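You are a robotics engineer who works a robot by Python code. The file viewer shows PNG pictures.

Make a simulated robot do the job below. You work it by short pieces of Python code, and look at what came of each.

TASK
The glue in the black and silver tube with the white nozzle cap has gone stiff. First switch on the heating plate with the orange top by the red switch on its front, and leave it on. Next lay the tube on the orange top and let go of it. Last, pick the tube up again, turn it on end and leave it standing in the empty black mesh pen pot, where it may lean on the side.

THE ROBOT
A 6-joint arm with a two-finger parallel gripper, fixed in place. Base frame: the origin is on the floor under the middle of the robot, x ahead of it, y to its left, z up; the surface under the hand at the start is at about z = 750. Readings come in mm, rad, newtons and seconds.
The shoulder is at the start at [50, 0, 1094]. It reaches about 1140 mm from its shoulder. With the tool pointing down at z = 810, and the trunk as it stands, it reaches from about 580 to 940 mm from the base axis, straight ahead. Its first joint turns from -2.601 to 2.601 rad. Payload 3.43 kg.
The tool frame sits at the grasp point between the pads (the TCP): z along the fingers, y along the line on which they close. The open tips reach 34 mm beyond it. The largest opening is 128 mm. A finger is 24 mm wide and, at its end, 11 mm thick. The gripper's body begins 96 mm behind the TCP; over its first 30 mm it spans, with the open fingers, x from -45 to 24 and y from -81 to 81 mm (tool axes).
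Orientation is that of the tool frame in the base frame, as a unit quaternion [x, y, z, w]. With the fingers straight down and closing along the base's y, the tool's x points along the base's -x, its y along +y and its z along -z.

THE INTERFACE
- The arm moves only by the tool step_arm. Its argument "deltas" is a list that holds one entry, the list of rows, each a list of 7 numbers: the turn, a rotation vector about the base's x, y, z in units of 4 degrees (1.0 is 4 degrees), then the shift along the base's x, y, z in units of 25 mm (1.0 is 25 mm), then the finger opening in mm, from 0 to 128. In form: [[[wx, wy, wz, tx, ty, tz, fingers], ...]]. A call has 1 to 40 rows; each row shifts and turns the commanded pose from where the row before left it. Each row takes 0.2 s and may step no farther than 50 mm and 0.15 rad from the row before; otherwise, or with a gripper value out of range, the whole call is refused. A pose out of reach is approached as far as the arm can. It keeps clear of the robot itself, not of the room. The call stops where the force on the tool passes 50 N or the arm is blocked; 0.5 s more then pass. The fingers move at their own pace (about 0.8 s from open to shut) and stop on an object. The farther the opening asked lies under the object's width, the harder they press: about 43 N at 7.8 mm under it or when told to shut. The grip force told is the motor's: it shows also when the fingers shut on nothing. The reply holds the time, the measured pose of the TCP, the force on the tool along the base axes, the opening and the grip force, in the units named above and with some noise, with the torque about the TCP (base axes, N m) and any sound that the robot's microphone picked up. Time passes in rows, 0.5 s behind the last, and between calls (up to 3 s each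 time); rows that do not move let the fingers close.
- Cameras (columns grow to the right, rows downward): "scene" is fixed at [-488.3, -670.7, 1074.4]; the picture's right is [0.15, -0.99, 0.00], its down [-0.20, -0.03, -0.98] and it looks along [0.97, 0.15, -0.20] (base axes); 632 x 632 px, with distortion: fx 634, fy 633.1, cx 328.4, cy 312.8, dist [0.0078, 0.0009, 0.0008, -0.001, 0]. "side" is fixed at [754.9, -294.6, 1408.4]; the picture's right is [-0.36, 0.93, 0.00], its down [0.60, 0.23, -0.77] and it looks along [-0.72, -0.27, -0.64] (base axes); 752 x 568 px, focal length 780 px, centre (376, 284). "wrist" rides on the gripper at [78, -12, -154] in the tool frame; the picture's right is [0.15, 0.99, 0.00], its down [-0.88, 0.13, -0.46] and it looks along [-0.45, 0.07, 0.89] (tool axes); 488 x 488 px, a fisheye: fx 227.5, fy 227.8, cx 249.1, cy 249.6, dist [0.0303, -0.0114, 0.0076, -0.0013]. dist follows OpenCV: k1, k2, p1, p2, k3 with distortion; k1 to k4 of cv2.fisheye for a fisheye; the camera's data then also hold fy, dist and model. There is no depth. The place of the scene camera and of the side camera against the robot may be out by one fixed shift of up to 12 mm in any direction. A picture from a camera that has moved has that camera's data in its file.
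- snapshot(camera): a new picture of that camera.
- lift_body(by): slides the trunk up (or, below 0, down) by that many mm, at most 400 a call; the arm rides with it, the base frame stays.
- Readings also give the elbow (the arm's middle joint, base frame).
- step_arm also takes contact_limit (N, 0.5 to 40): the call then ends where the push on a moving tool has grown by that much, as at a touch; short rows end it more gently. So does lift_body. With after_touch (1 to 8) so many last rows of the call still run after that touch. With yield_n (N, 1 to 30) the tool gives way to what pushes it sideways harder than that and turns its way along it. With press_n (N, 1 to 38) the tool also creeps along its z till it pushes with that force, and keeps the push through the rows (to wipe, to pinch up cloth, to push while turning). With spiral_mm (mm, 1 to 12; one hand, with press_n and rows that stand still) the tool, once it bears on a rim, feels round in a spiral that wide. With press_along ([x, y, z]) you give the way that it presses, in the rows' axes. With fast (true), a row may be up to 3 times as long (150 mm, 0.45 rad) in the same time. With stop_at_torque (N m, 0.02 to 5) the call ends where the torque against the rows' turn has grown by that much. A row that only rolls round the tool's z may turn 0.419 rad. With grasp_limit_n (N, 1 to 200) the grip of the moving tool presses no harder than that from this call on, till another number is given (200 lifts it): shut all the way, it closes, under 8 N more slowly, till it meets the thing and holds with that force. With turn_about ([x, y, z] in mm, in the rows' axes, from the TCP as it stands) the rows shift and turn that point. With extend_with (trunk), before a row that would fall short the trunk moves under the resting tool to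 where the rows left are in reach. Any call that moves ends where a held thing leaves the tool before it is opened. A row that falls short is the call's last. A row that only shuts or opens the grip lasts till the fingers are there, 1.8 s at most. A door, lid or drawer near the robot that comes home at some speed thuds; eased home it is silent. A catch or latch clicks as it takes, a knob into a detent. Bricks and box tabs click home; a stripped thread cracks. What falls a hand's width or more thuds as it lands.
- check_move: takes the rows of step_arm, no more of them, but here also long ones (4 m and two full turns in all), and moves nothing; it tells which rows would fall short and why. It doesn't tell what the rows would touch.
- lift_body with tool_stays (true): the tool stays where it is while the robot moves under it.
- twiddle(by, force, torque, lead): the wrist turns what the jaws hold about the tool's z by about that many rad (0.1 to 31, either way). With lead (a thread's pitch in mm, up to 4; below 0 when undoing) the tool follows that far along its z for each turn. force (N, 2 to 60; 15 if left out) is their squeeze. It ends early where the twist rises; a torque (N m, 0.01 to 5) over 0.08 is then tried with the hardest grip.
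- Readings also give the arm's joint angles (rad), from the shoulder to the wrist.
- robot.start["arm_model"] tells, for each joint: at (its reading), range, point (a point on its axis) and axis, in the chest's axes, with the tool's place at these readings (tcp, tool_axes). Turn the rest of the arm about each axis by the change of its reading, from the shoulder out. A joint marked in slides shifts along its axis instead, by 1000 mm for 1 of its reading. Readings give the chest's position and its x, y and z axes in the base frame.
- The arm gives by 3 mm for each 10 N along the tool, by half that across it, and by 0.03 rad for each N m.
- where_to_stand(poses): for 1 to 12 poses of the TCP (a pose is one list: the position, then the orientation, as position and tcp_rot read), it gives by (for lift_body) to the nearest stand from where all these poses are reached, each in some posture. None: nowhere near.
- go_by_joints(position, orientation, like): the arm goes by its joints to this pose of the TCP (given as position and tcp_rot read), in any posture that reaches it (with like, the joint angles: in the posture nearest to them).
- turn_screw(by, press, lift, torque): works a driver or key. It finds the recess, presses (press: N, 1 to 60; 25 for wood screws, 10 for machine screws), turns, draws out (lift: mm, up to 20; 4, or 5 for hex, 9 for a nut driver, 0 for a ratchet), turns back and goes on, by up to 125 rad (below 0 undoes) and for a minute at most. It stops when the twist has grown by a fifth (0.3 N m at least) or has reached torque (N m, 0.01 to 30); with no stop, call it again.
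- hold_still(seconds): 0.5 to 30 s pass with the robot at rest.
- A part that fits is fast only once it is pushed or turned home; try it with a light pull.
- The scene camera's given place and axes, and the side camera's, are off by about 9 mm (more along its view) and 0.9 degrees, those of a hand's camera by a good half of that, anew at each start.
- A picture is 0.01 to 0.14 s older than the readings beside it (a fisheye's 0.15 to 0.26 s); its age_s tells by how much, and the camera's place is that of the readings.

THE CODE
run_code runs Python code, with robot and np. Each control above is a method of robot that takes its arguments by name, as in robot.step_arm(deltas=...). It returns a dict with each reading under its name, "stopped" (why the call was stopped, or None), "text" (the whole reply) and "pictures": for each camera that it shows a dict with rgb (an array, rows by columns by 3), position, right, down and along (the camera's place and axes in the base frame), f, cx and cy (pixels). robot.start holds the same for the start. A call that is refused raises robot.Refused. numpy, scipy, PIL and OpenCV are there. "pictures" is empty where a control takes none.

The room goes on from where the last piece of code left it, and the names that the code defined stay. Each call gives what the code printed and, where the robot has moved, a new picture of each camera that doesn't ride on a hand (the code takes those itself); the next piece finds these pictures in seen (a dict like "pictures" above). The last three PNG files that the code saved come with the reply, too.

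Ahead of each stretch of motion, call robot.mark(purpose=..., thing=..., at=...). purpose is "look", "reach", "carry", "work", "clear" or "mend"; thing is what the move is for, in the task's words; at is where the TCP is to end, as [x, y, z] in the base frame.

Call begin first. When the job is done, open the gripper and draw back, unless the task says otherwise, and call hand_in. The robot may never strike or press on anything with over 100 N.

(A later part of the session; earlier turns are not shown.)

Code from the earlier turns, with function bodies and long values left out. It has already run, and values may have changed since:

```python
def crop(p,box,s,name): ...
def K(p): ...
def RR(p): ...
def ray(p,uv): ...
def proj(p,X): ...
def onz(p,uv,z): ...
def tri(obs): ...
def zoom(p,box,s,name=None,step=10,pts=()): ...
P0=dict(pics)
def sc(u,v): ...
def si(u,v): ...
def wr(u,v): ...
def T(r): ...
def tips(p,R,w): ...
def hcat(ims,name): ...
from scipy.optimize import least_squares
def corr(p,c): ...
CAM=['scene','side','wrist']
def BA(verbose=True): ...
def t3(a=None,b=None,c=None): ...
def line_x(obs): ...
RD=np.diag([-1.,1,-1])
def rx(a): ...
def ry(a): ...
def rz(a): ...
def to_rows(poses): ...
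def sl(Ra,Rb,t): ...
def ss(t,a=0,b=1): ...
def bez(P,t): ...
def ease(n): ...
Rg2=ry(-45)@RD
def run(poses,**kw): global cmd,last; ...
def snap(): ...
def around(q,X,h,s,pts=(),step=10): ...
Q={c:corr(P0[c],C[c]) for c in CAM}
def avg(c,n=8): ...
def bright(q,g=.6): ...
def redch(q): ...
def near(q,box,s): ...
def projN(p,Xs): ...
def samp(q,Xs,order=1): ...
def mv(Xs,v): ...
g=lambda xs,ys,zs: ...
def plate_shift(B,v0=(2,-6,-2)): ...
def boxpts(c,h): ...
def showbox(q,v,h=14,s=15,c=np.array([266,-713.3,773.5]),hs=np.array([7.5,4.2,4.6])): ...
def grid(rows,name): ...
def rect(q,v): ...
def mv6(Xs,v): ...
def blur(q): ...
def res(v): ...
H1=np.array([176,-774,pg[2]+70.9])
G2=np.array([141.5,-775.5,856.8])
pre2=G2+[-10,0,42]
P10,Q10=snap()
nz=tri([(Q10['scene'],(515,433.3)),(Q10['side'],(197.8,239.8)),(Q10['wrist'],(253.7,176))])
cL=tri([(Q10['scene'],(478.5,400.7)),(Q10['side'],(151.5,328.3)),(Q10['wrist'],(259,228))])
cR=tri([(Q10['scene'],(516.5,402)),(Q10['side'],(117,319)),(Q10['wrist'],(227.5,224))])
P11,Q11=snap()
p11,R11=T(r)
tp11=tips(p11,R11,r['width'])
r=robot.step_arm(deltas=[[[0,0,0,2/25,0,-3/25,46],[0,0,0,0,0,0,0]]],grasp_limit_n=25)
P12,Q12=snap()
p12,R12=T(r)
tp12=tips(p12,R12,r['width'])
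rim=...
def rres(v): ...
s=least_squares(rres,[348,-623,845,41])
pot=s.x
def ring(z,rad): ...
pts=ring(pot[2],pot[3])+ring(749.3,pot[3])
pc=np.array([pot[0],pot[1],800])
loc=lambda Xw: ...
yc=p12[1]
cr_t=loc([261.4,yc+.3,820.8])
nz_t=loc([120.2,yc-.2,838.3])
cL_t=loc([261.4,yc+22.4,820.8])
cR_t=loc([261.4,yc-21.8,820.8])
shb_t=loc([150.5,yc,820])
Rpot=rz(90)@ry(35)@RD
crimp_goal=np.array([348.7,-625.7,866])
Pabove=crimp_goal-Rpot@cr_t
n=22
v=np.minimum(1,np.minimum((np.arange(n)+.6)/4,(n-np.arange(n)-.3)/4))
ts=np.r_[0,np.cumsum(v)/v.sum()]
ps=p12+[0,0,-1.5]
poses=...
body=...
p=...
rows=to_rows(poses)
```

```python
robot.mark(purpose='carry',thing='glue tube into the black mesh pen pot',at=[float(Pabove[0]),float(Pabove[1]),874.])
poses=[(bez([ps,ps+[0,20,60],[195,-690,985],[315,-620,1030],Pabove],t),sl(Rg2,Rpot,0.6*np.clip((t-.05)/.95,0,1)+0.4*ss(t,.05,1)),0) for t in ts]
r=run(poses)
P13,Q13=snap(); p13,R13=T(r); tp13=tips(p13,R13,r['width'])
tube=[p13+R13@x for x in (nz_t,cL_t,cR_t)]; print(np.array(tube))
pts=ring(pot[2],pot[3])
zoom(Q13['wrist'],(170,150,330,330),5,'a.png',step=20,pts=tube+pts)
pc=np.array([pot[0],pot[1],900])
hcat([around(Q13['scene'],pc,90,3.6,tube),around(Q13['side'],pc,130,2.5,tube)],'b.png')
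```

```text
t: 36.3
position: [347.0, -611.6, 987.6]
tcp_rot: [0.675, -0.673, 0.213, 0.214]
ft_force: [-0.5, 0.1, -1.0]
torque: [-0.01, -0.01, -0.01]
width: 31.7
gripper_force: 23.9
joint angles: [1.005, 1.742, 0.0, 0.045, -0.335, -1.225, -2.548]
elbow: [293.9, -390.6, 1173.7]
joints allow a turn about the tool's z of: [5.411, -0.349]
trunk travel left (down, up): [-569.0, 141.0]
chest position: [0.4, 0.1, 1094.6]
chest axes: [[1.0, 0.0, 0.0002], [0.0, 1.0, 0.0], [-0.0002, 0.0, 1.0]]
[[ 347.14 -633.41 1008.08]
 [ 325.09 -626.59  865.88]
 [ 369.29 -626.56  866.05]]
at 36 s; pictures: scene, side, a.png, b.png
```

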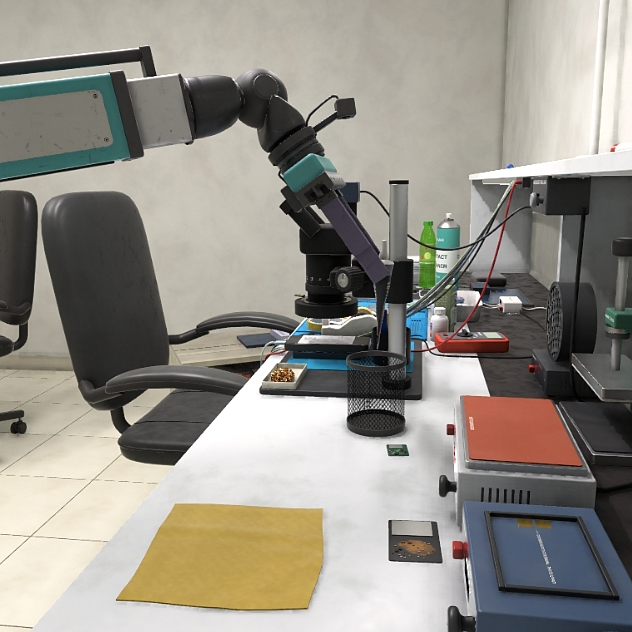

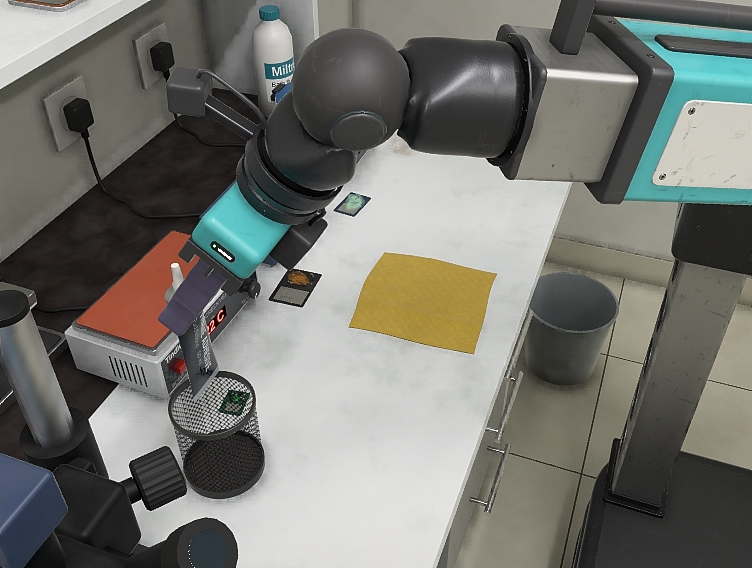

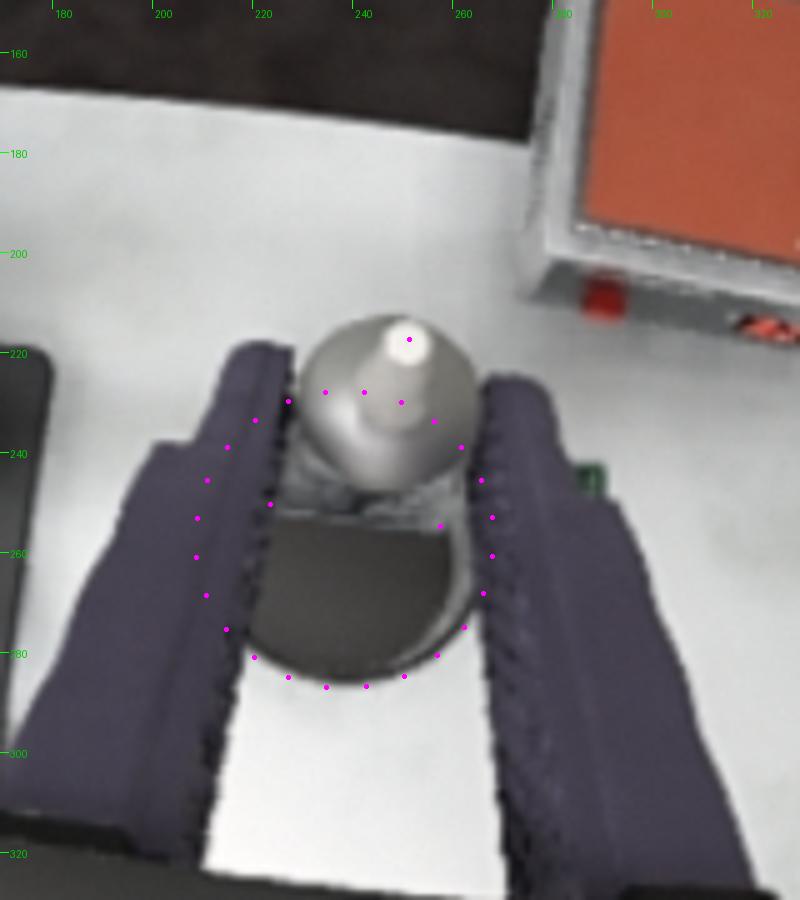

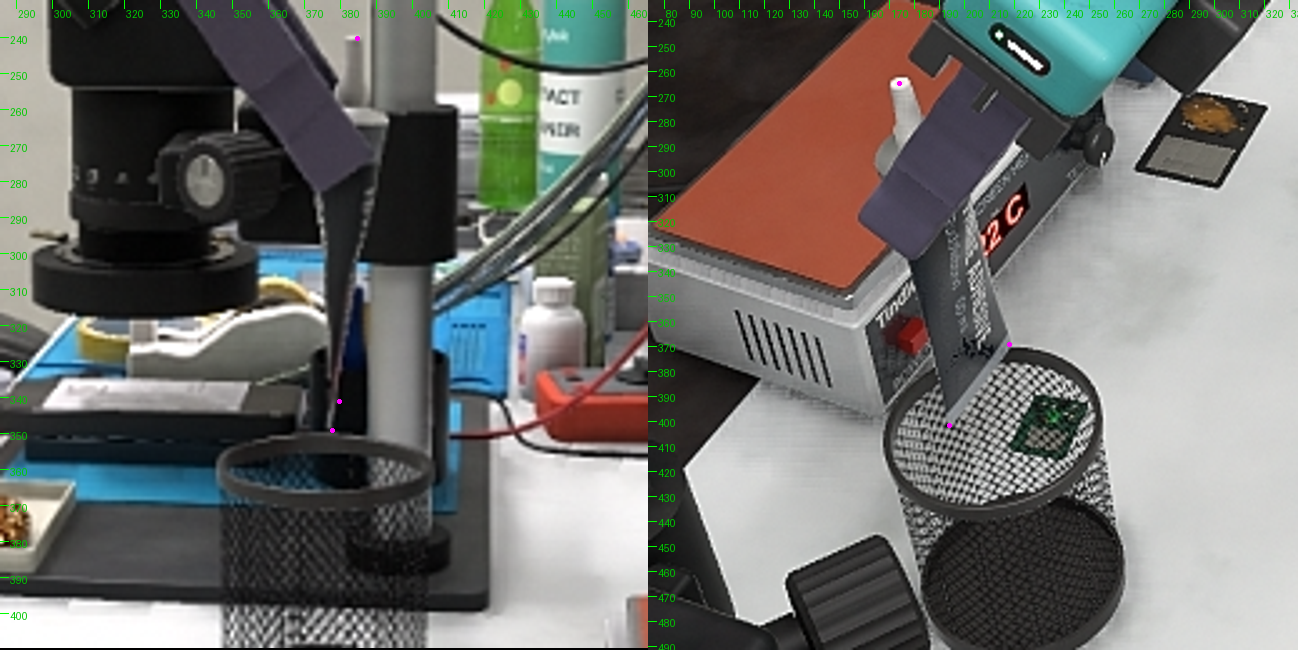

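```python
poses=[(p13+t*np.array([1.2,0,-104]),R13,0) for t in ease(8)]
r=run(poses)
if r['stopped'] is None:
    r=robot.step_arm(deltas=[[[0,0,0,0,0,-d/25,0] for d in [3.5,3,2,1.5,1.5,1.5,1.5,1.5,1.5]]],contact_limit=2.5); last=r; print(r['text'])
P14,Q14=snap(); p14,R14=T(r); tp14=tips(p14,R14,r['width'])
tube=[p14+R14@x for x in (nz_t,cL_t,cR_t)]; print(np.array(tube))
for w in (r['width'],40,44): print(w,[(round(np.linalg.norm(x[:2]-pot[:2]),1),round(x[2])) for x in np.array(tips(p14,R14,w))[[2,3,6,7]]])
zoom(Q14['wrist'],(170,150,330,330),5,'a.png',step=20,pts=tube+pts)
pc=np.array([pot[0],pot[1],825])
hcat([around(Q14['scene'],pc,65,5,tube),around(Q14['side'],pc,90,3.6,tube)],'b.png')
```

```text
t: 38.2
position: [348.8, -612.2, 885.3]
tcp_rot: [0.674, -0.674, 0.212, 0.214]
ft_force: [0.5, -0.3, -0.6]
torque: [0.05, 0.04, -0.03]
width: 31.7
gripper_force: 23.7
joint angles: [1.004, 1.559, 0.0, 0.038, -0.367, -1.052, -2.475]
elbow: [296.0, -385.8, 1089.5]
joints allow a turn about the tool's z of: [5.411, -0.524]
trunk travel left (down, up): [-569.0, 141.0]
chest position: [0.5, 0.0, 1094.6]
chest axes: [[1.0, 0.0, 0.0001], [0.0, 1.0, 0.0001], [-0.0001, -0.0001, 1.0]]
t: 39.9
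position: [350.4, -612.8, 876.9]
tcp_rot: [0.674, -0.674, 0.212, 0.214]
ft_force: [0.0, 0.1, -0.1]
torque: [0.03, 0.02, -0.01]
width: 31.7
gripper_force: 23.6
joint angles: [1.002, 1.541, 0.0, 0.038, -0.37, -1.037, -2.468]
elbow: [295.0, -384.2, 1080.3]
joints allow a turn about the tool's z of: [5.411, -0.524]
trunk travel left (down, up): [-569.0, 141.0]
chest position: [0.4, 0.1, 1094.6]
chest axes: [[1.0, 0.0, 0.0002], [0.0, 1.0, 0.0], [-0.0002, 0.0, 1.0]]
stopped in row 6: the force on the tool changed by as much as was asked; the commanded pose now lies on the row's line, as far along as the tool got
[[ 350.48 -634.64  897.35]
 [ 328.38 -627.56  755.17]
 [ 372.58 -627.67  755.32]]
31.7 [(np.float64(31.9), 856), (np.float64(25.3), 842), (np.float64(34.5), 856), (np.float64(28.4), 842)]
40 [(np.float64(35.3), 856), (np.float64(29.5), 842), (np.float64(38.0), 856), (np.float64(32.5), 842)]
44 [(np.float64(37.0), 856), (np.float64(31.5), 842), (np.float64(39.7), 856), (np.float64(34.5), 842)]
at 40 s; pictures: scene, side, a.png, b.png
```

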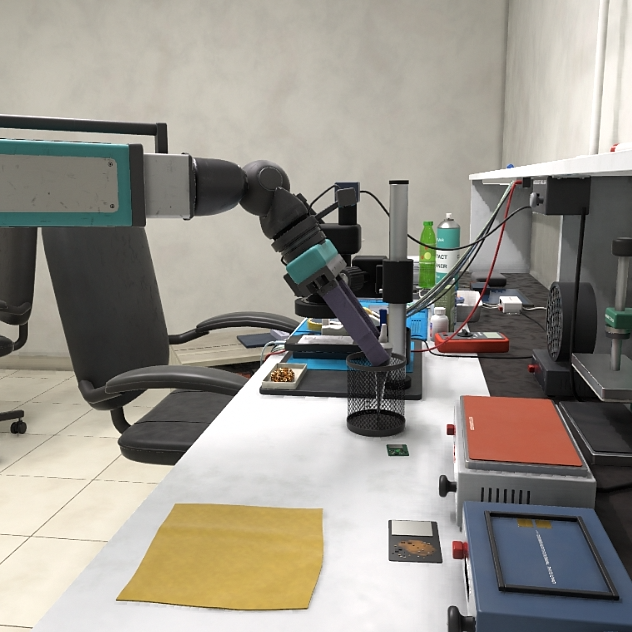

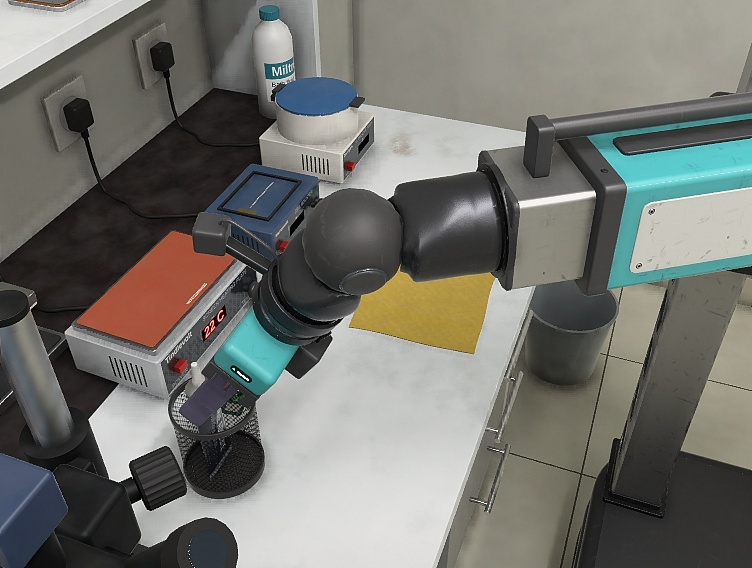

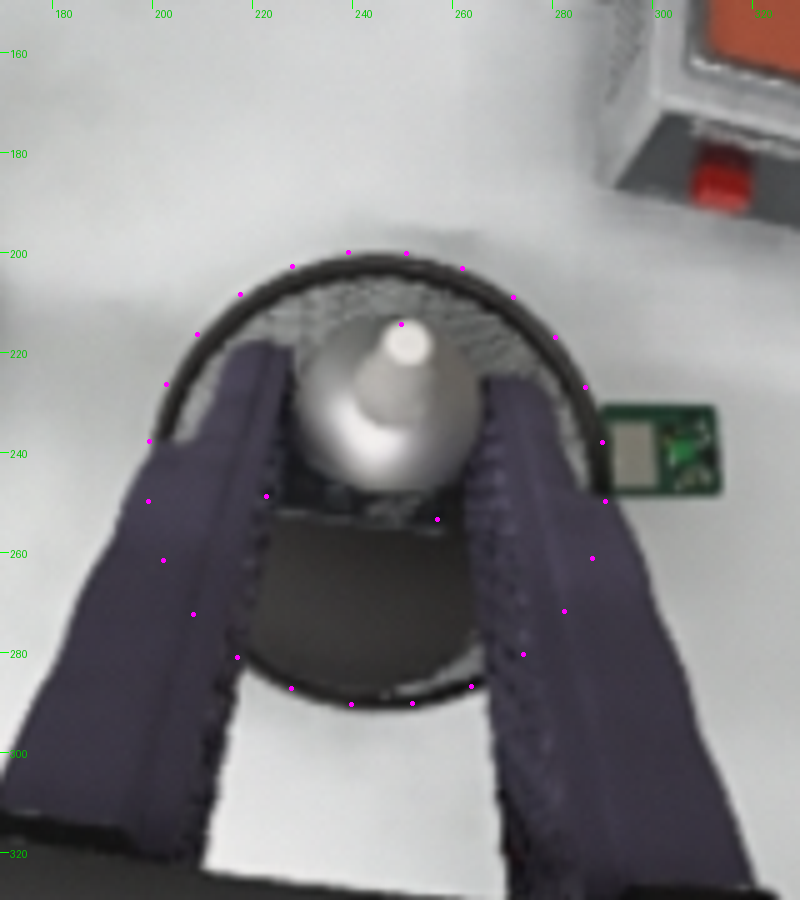

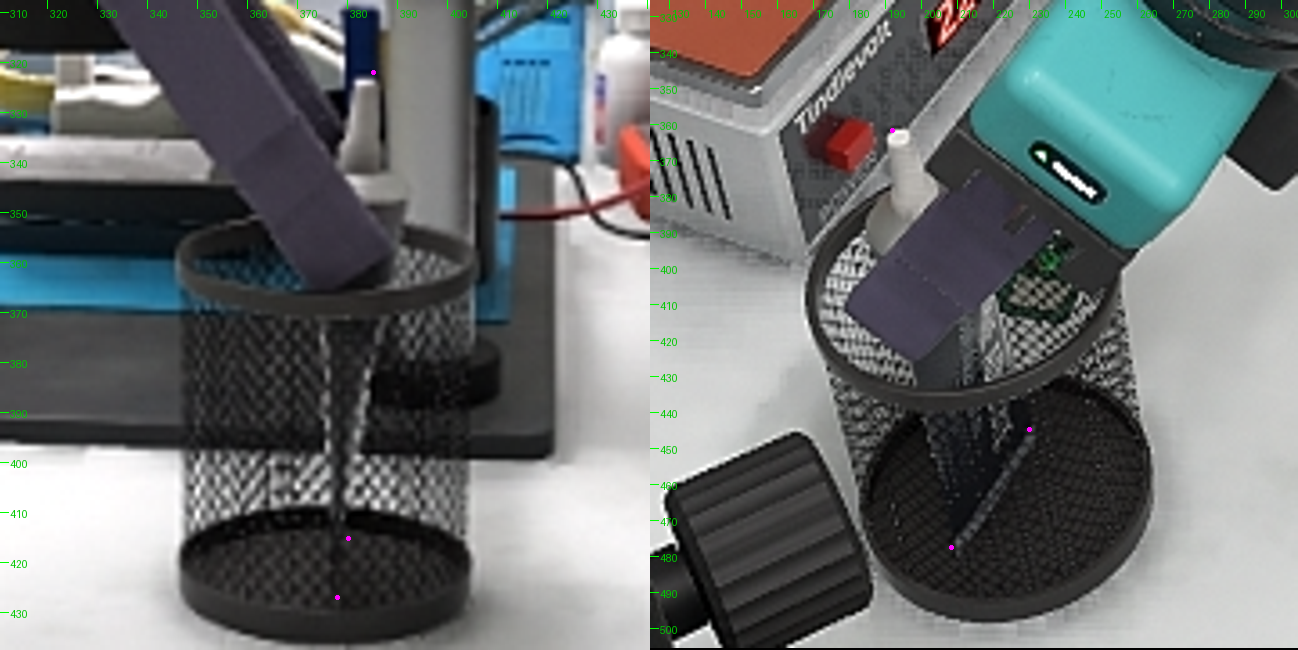

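```python
end=np.array([348,-588,990.])
robot.mark(purpose='clear',thing='glue tube in the black mesh pen pot',at=[float(v) for v in end])
poses=[(p14,R14,0),(p14,R14,42),(p14,R14,42)]
for t in ease(8)[1:]:
    q=bez([p14,p14+[0,8,50],end],t); poses.append((q,R14,float(42+48*ss(q[2]-p14[2],25,90))))
r=run(poses)
Af={c:avg(c,4) for c in CAM}
zoom(Af['wrist'],(170,150,350,330),5,'a.png',step=20,pts=pts)
hcat([around(bright(Af['scene']),pc,65,5,pts),zoom(bright(Af['side']),(130,290,290,510),3.6)],'b.png')
ims=[]
for c,box in [('side',(0,150,520,568)),('scene',(112,214,632,632))]:
    d=dict(Af[c]); d['rgb']=np.clip(128+2*(Af[c]['rgb'].astype(int)-P0[c]['rgb']),0,255).astype(np.uint8); ims.append(zoom(d,box,1.3,step=80))
hcat(ims,'c.png')
```

```text
t: 42.4
position: [346.9, -590.2, 988.4]
tcp_rot: [0.674, -0.674, 0.213, 0.214]
ft_force: [0.6, 0.8, 0.3]
torque: [0.02, 0.02, 0.02]
width: 90.4
gripper_force: 0.0
joint angles: [0.986, 1.749, 0.0, 0.026, -0.342, -1.236, -2.531]
elbow: [291.9, -366.1, 1172.1]
joints allow a turn about the tool's z of: [5.411, -0.349]
trunk travel left (down, up): [-569.0, 141.0]
chest position: [0.4, 0.2, 1094.6]
chest axes: [[1.0, 0.0, 0.0001], [0.0, 1.0, -0.0001], [-0.0001, 0.0001, 1.0]]
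at 42 s; pictures: scene, side, a.png, b.png, c.png
```

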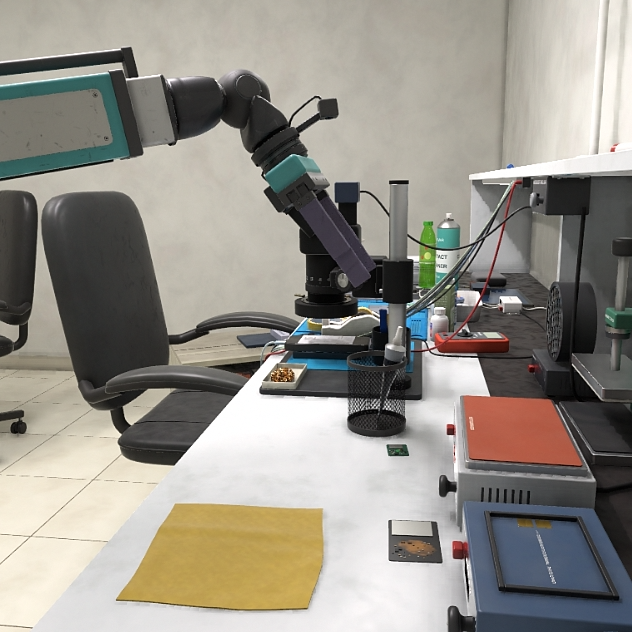

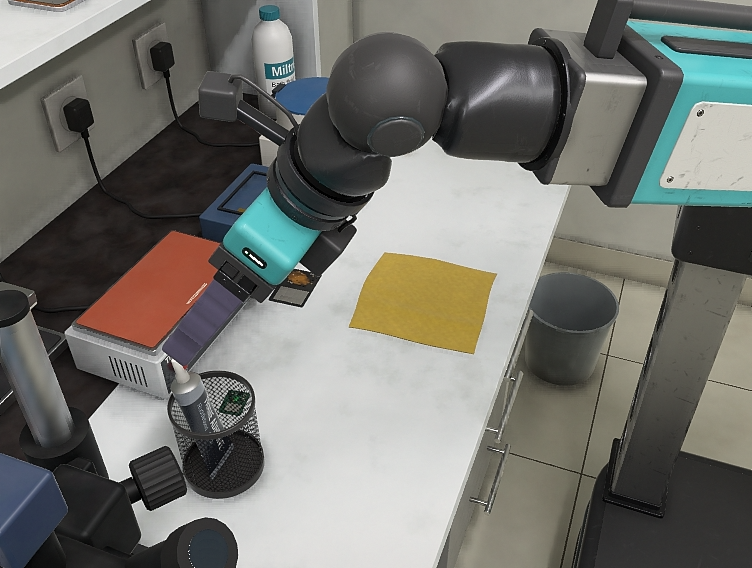

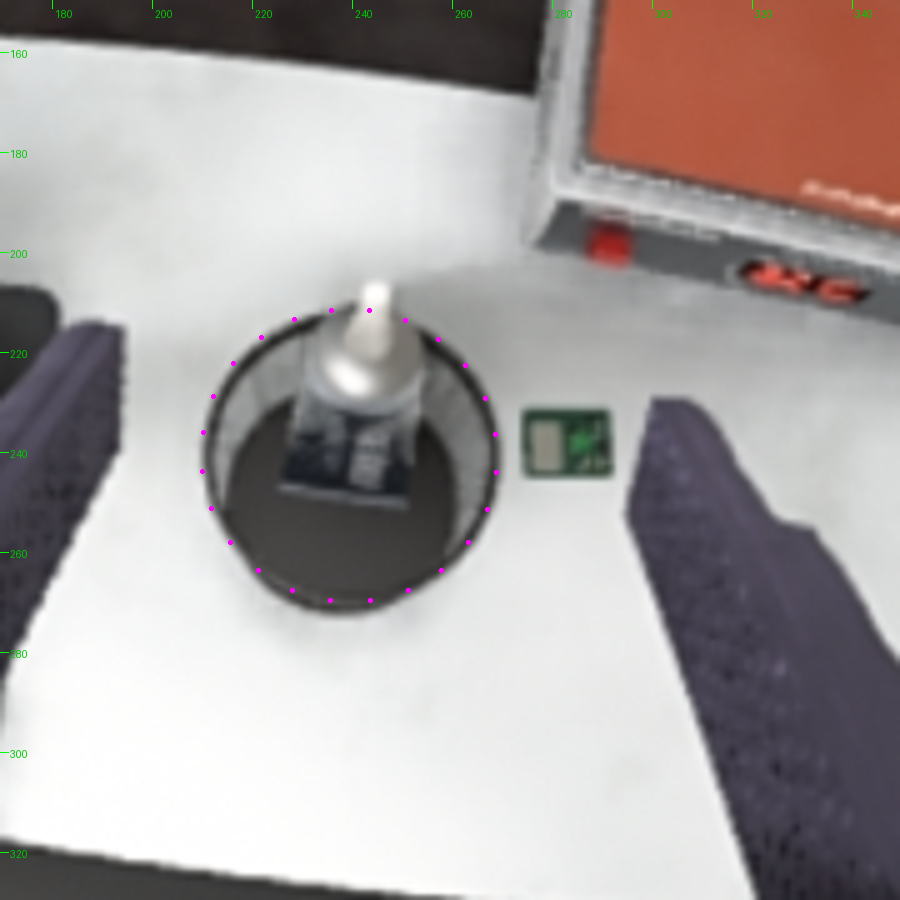

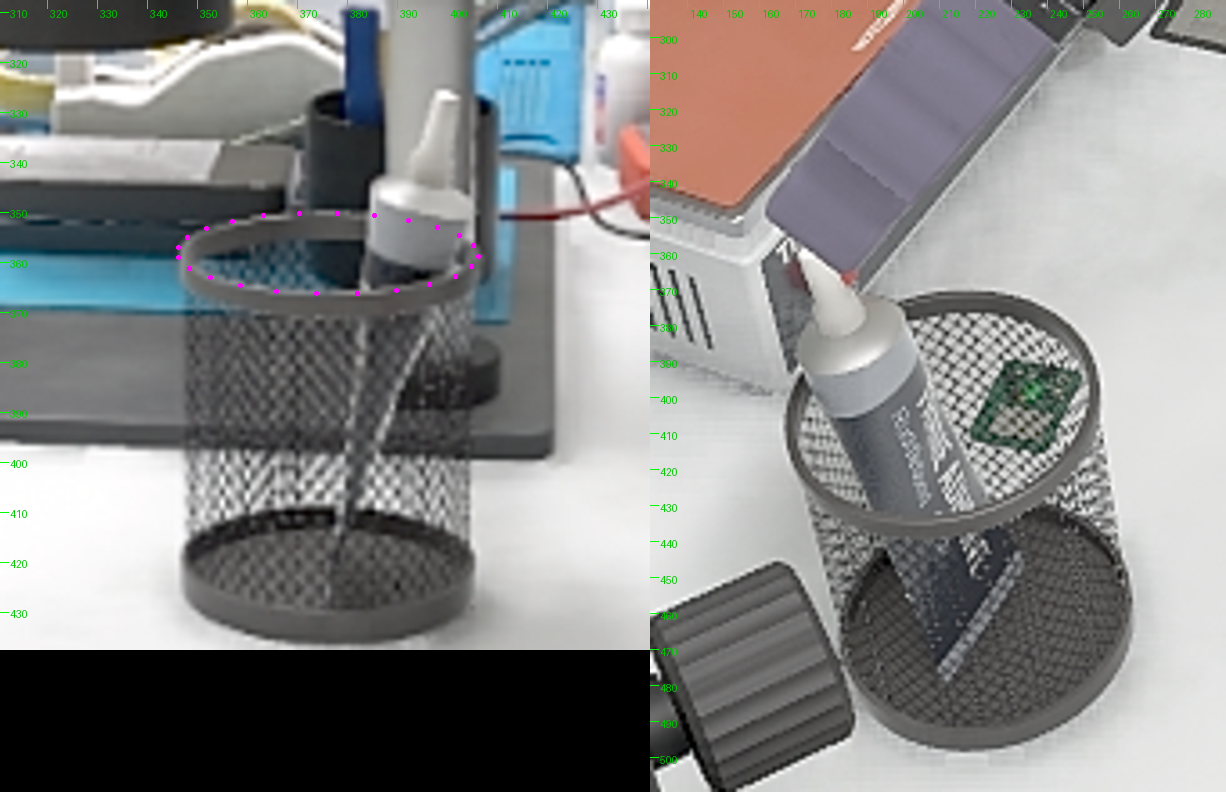

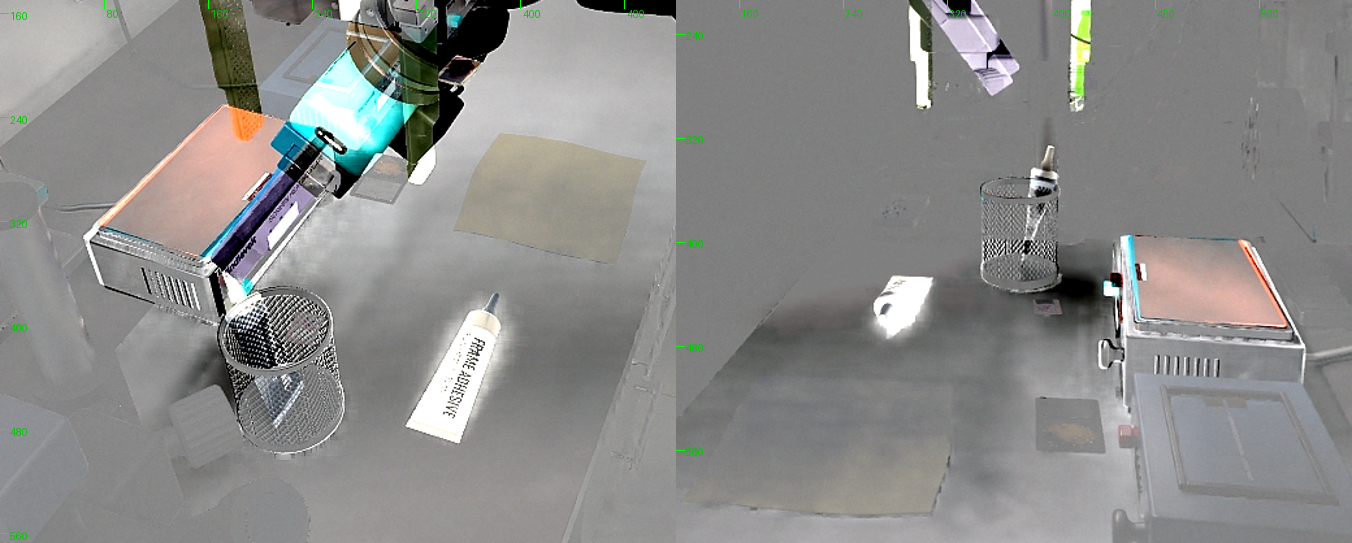

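Request:
hand_in()

```text
Handed in.
```

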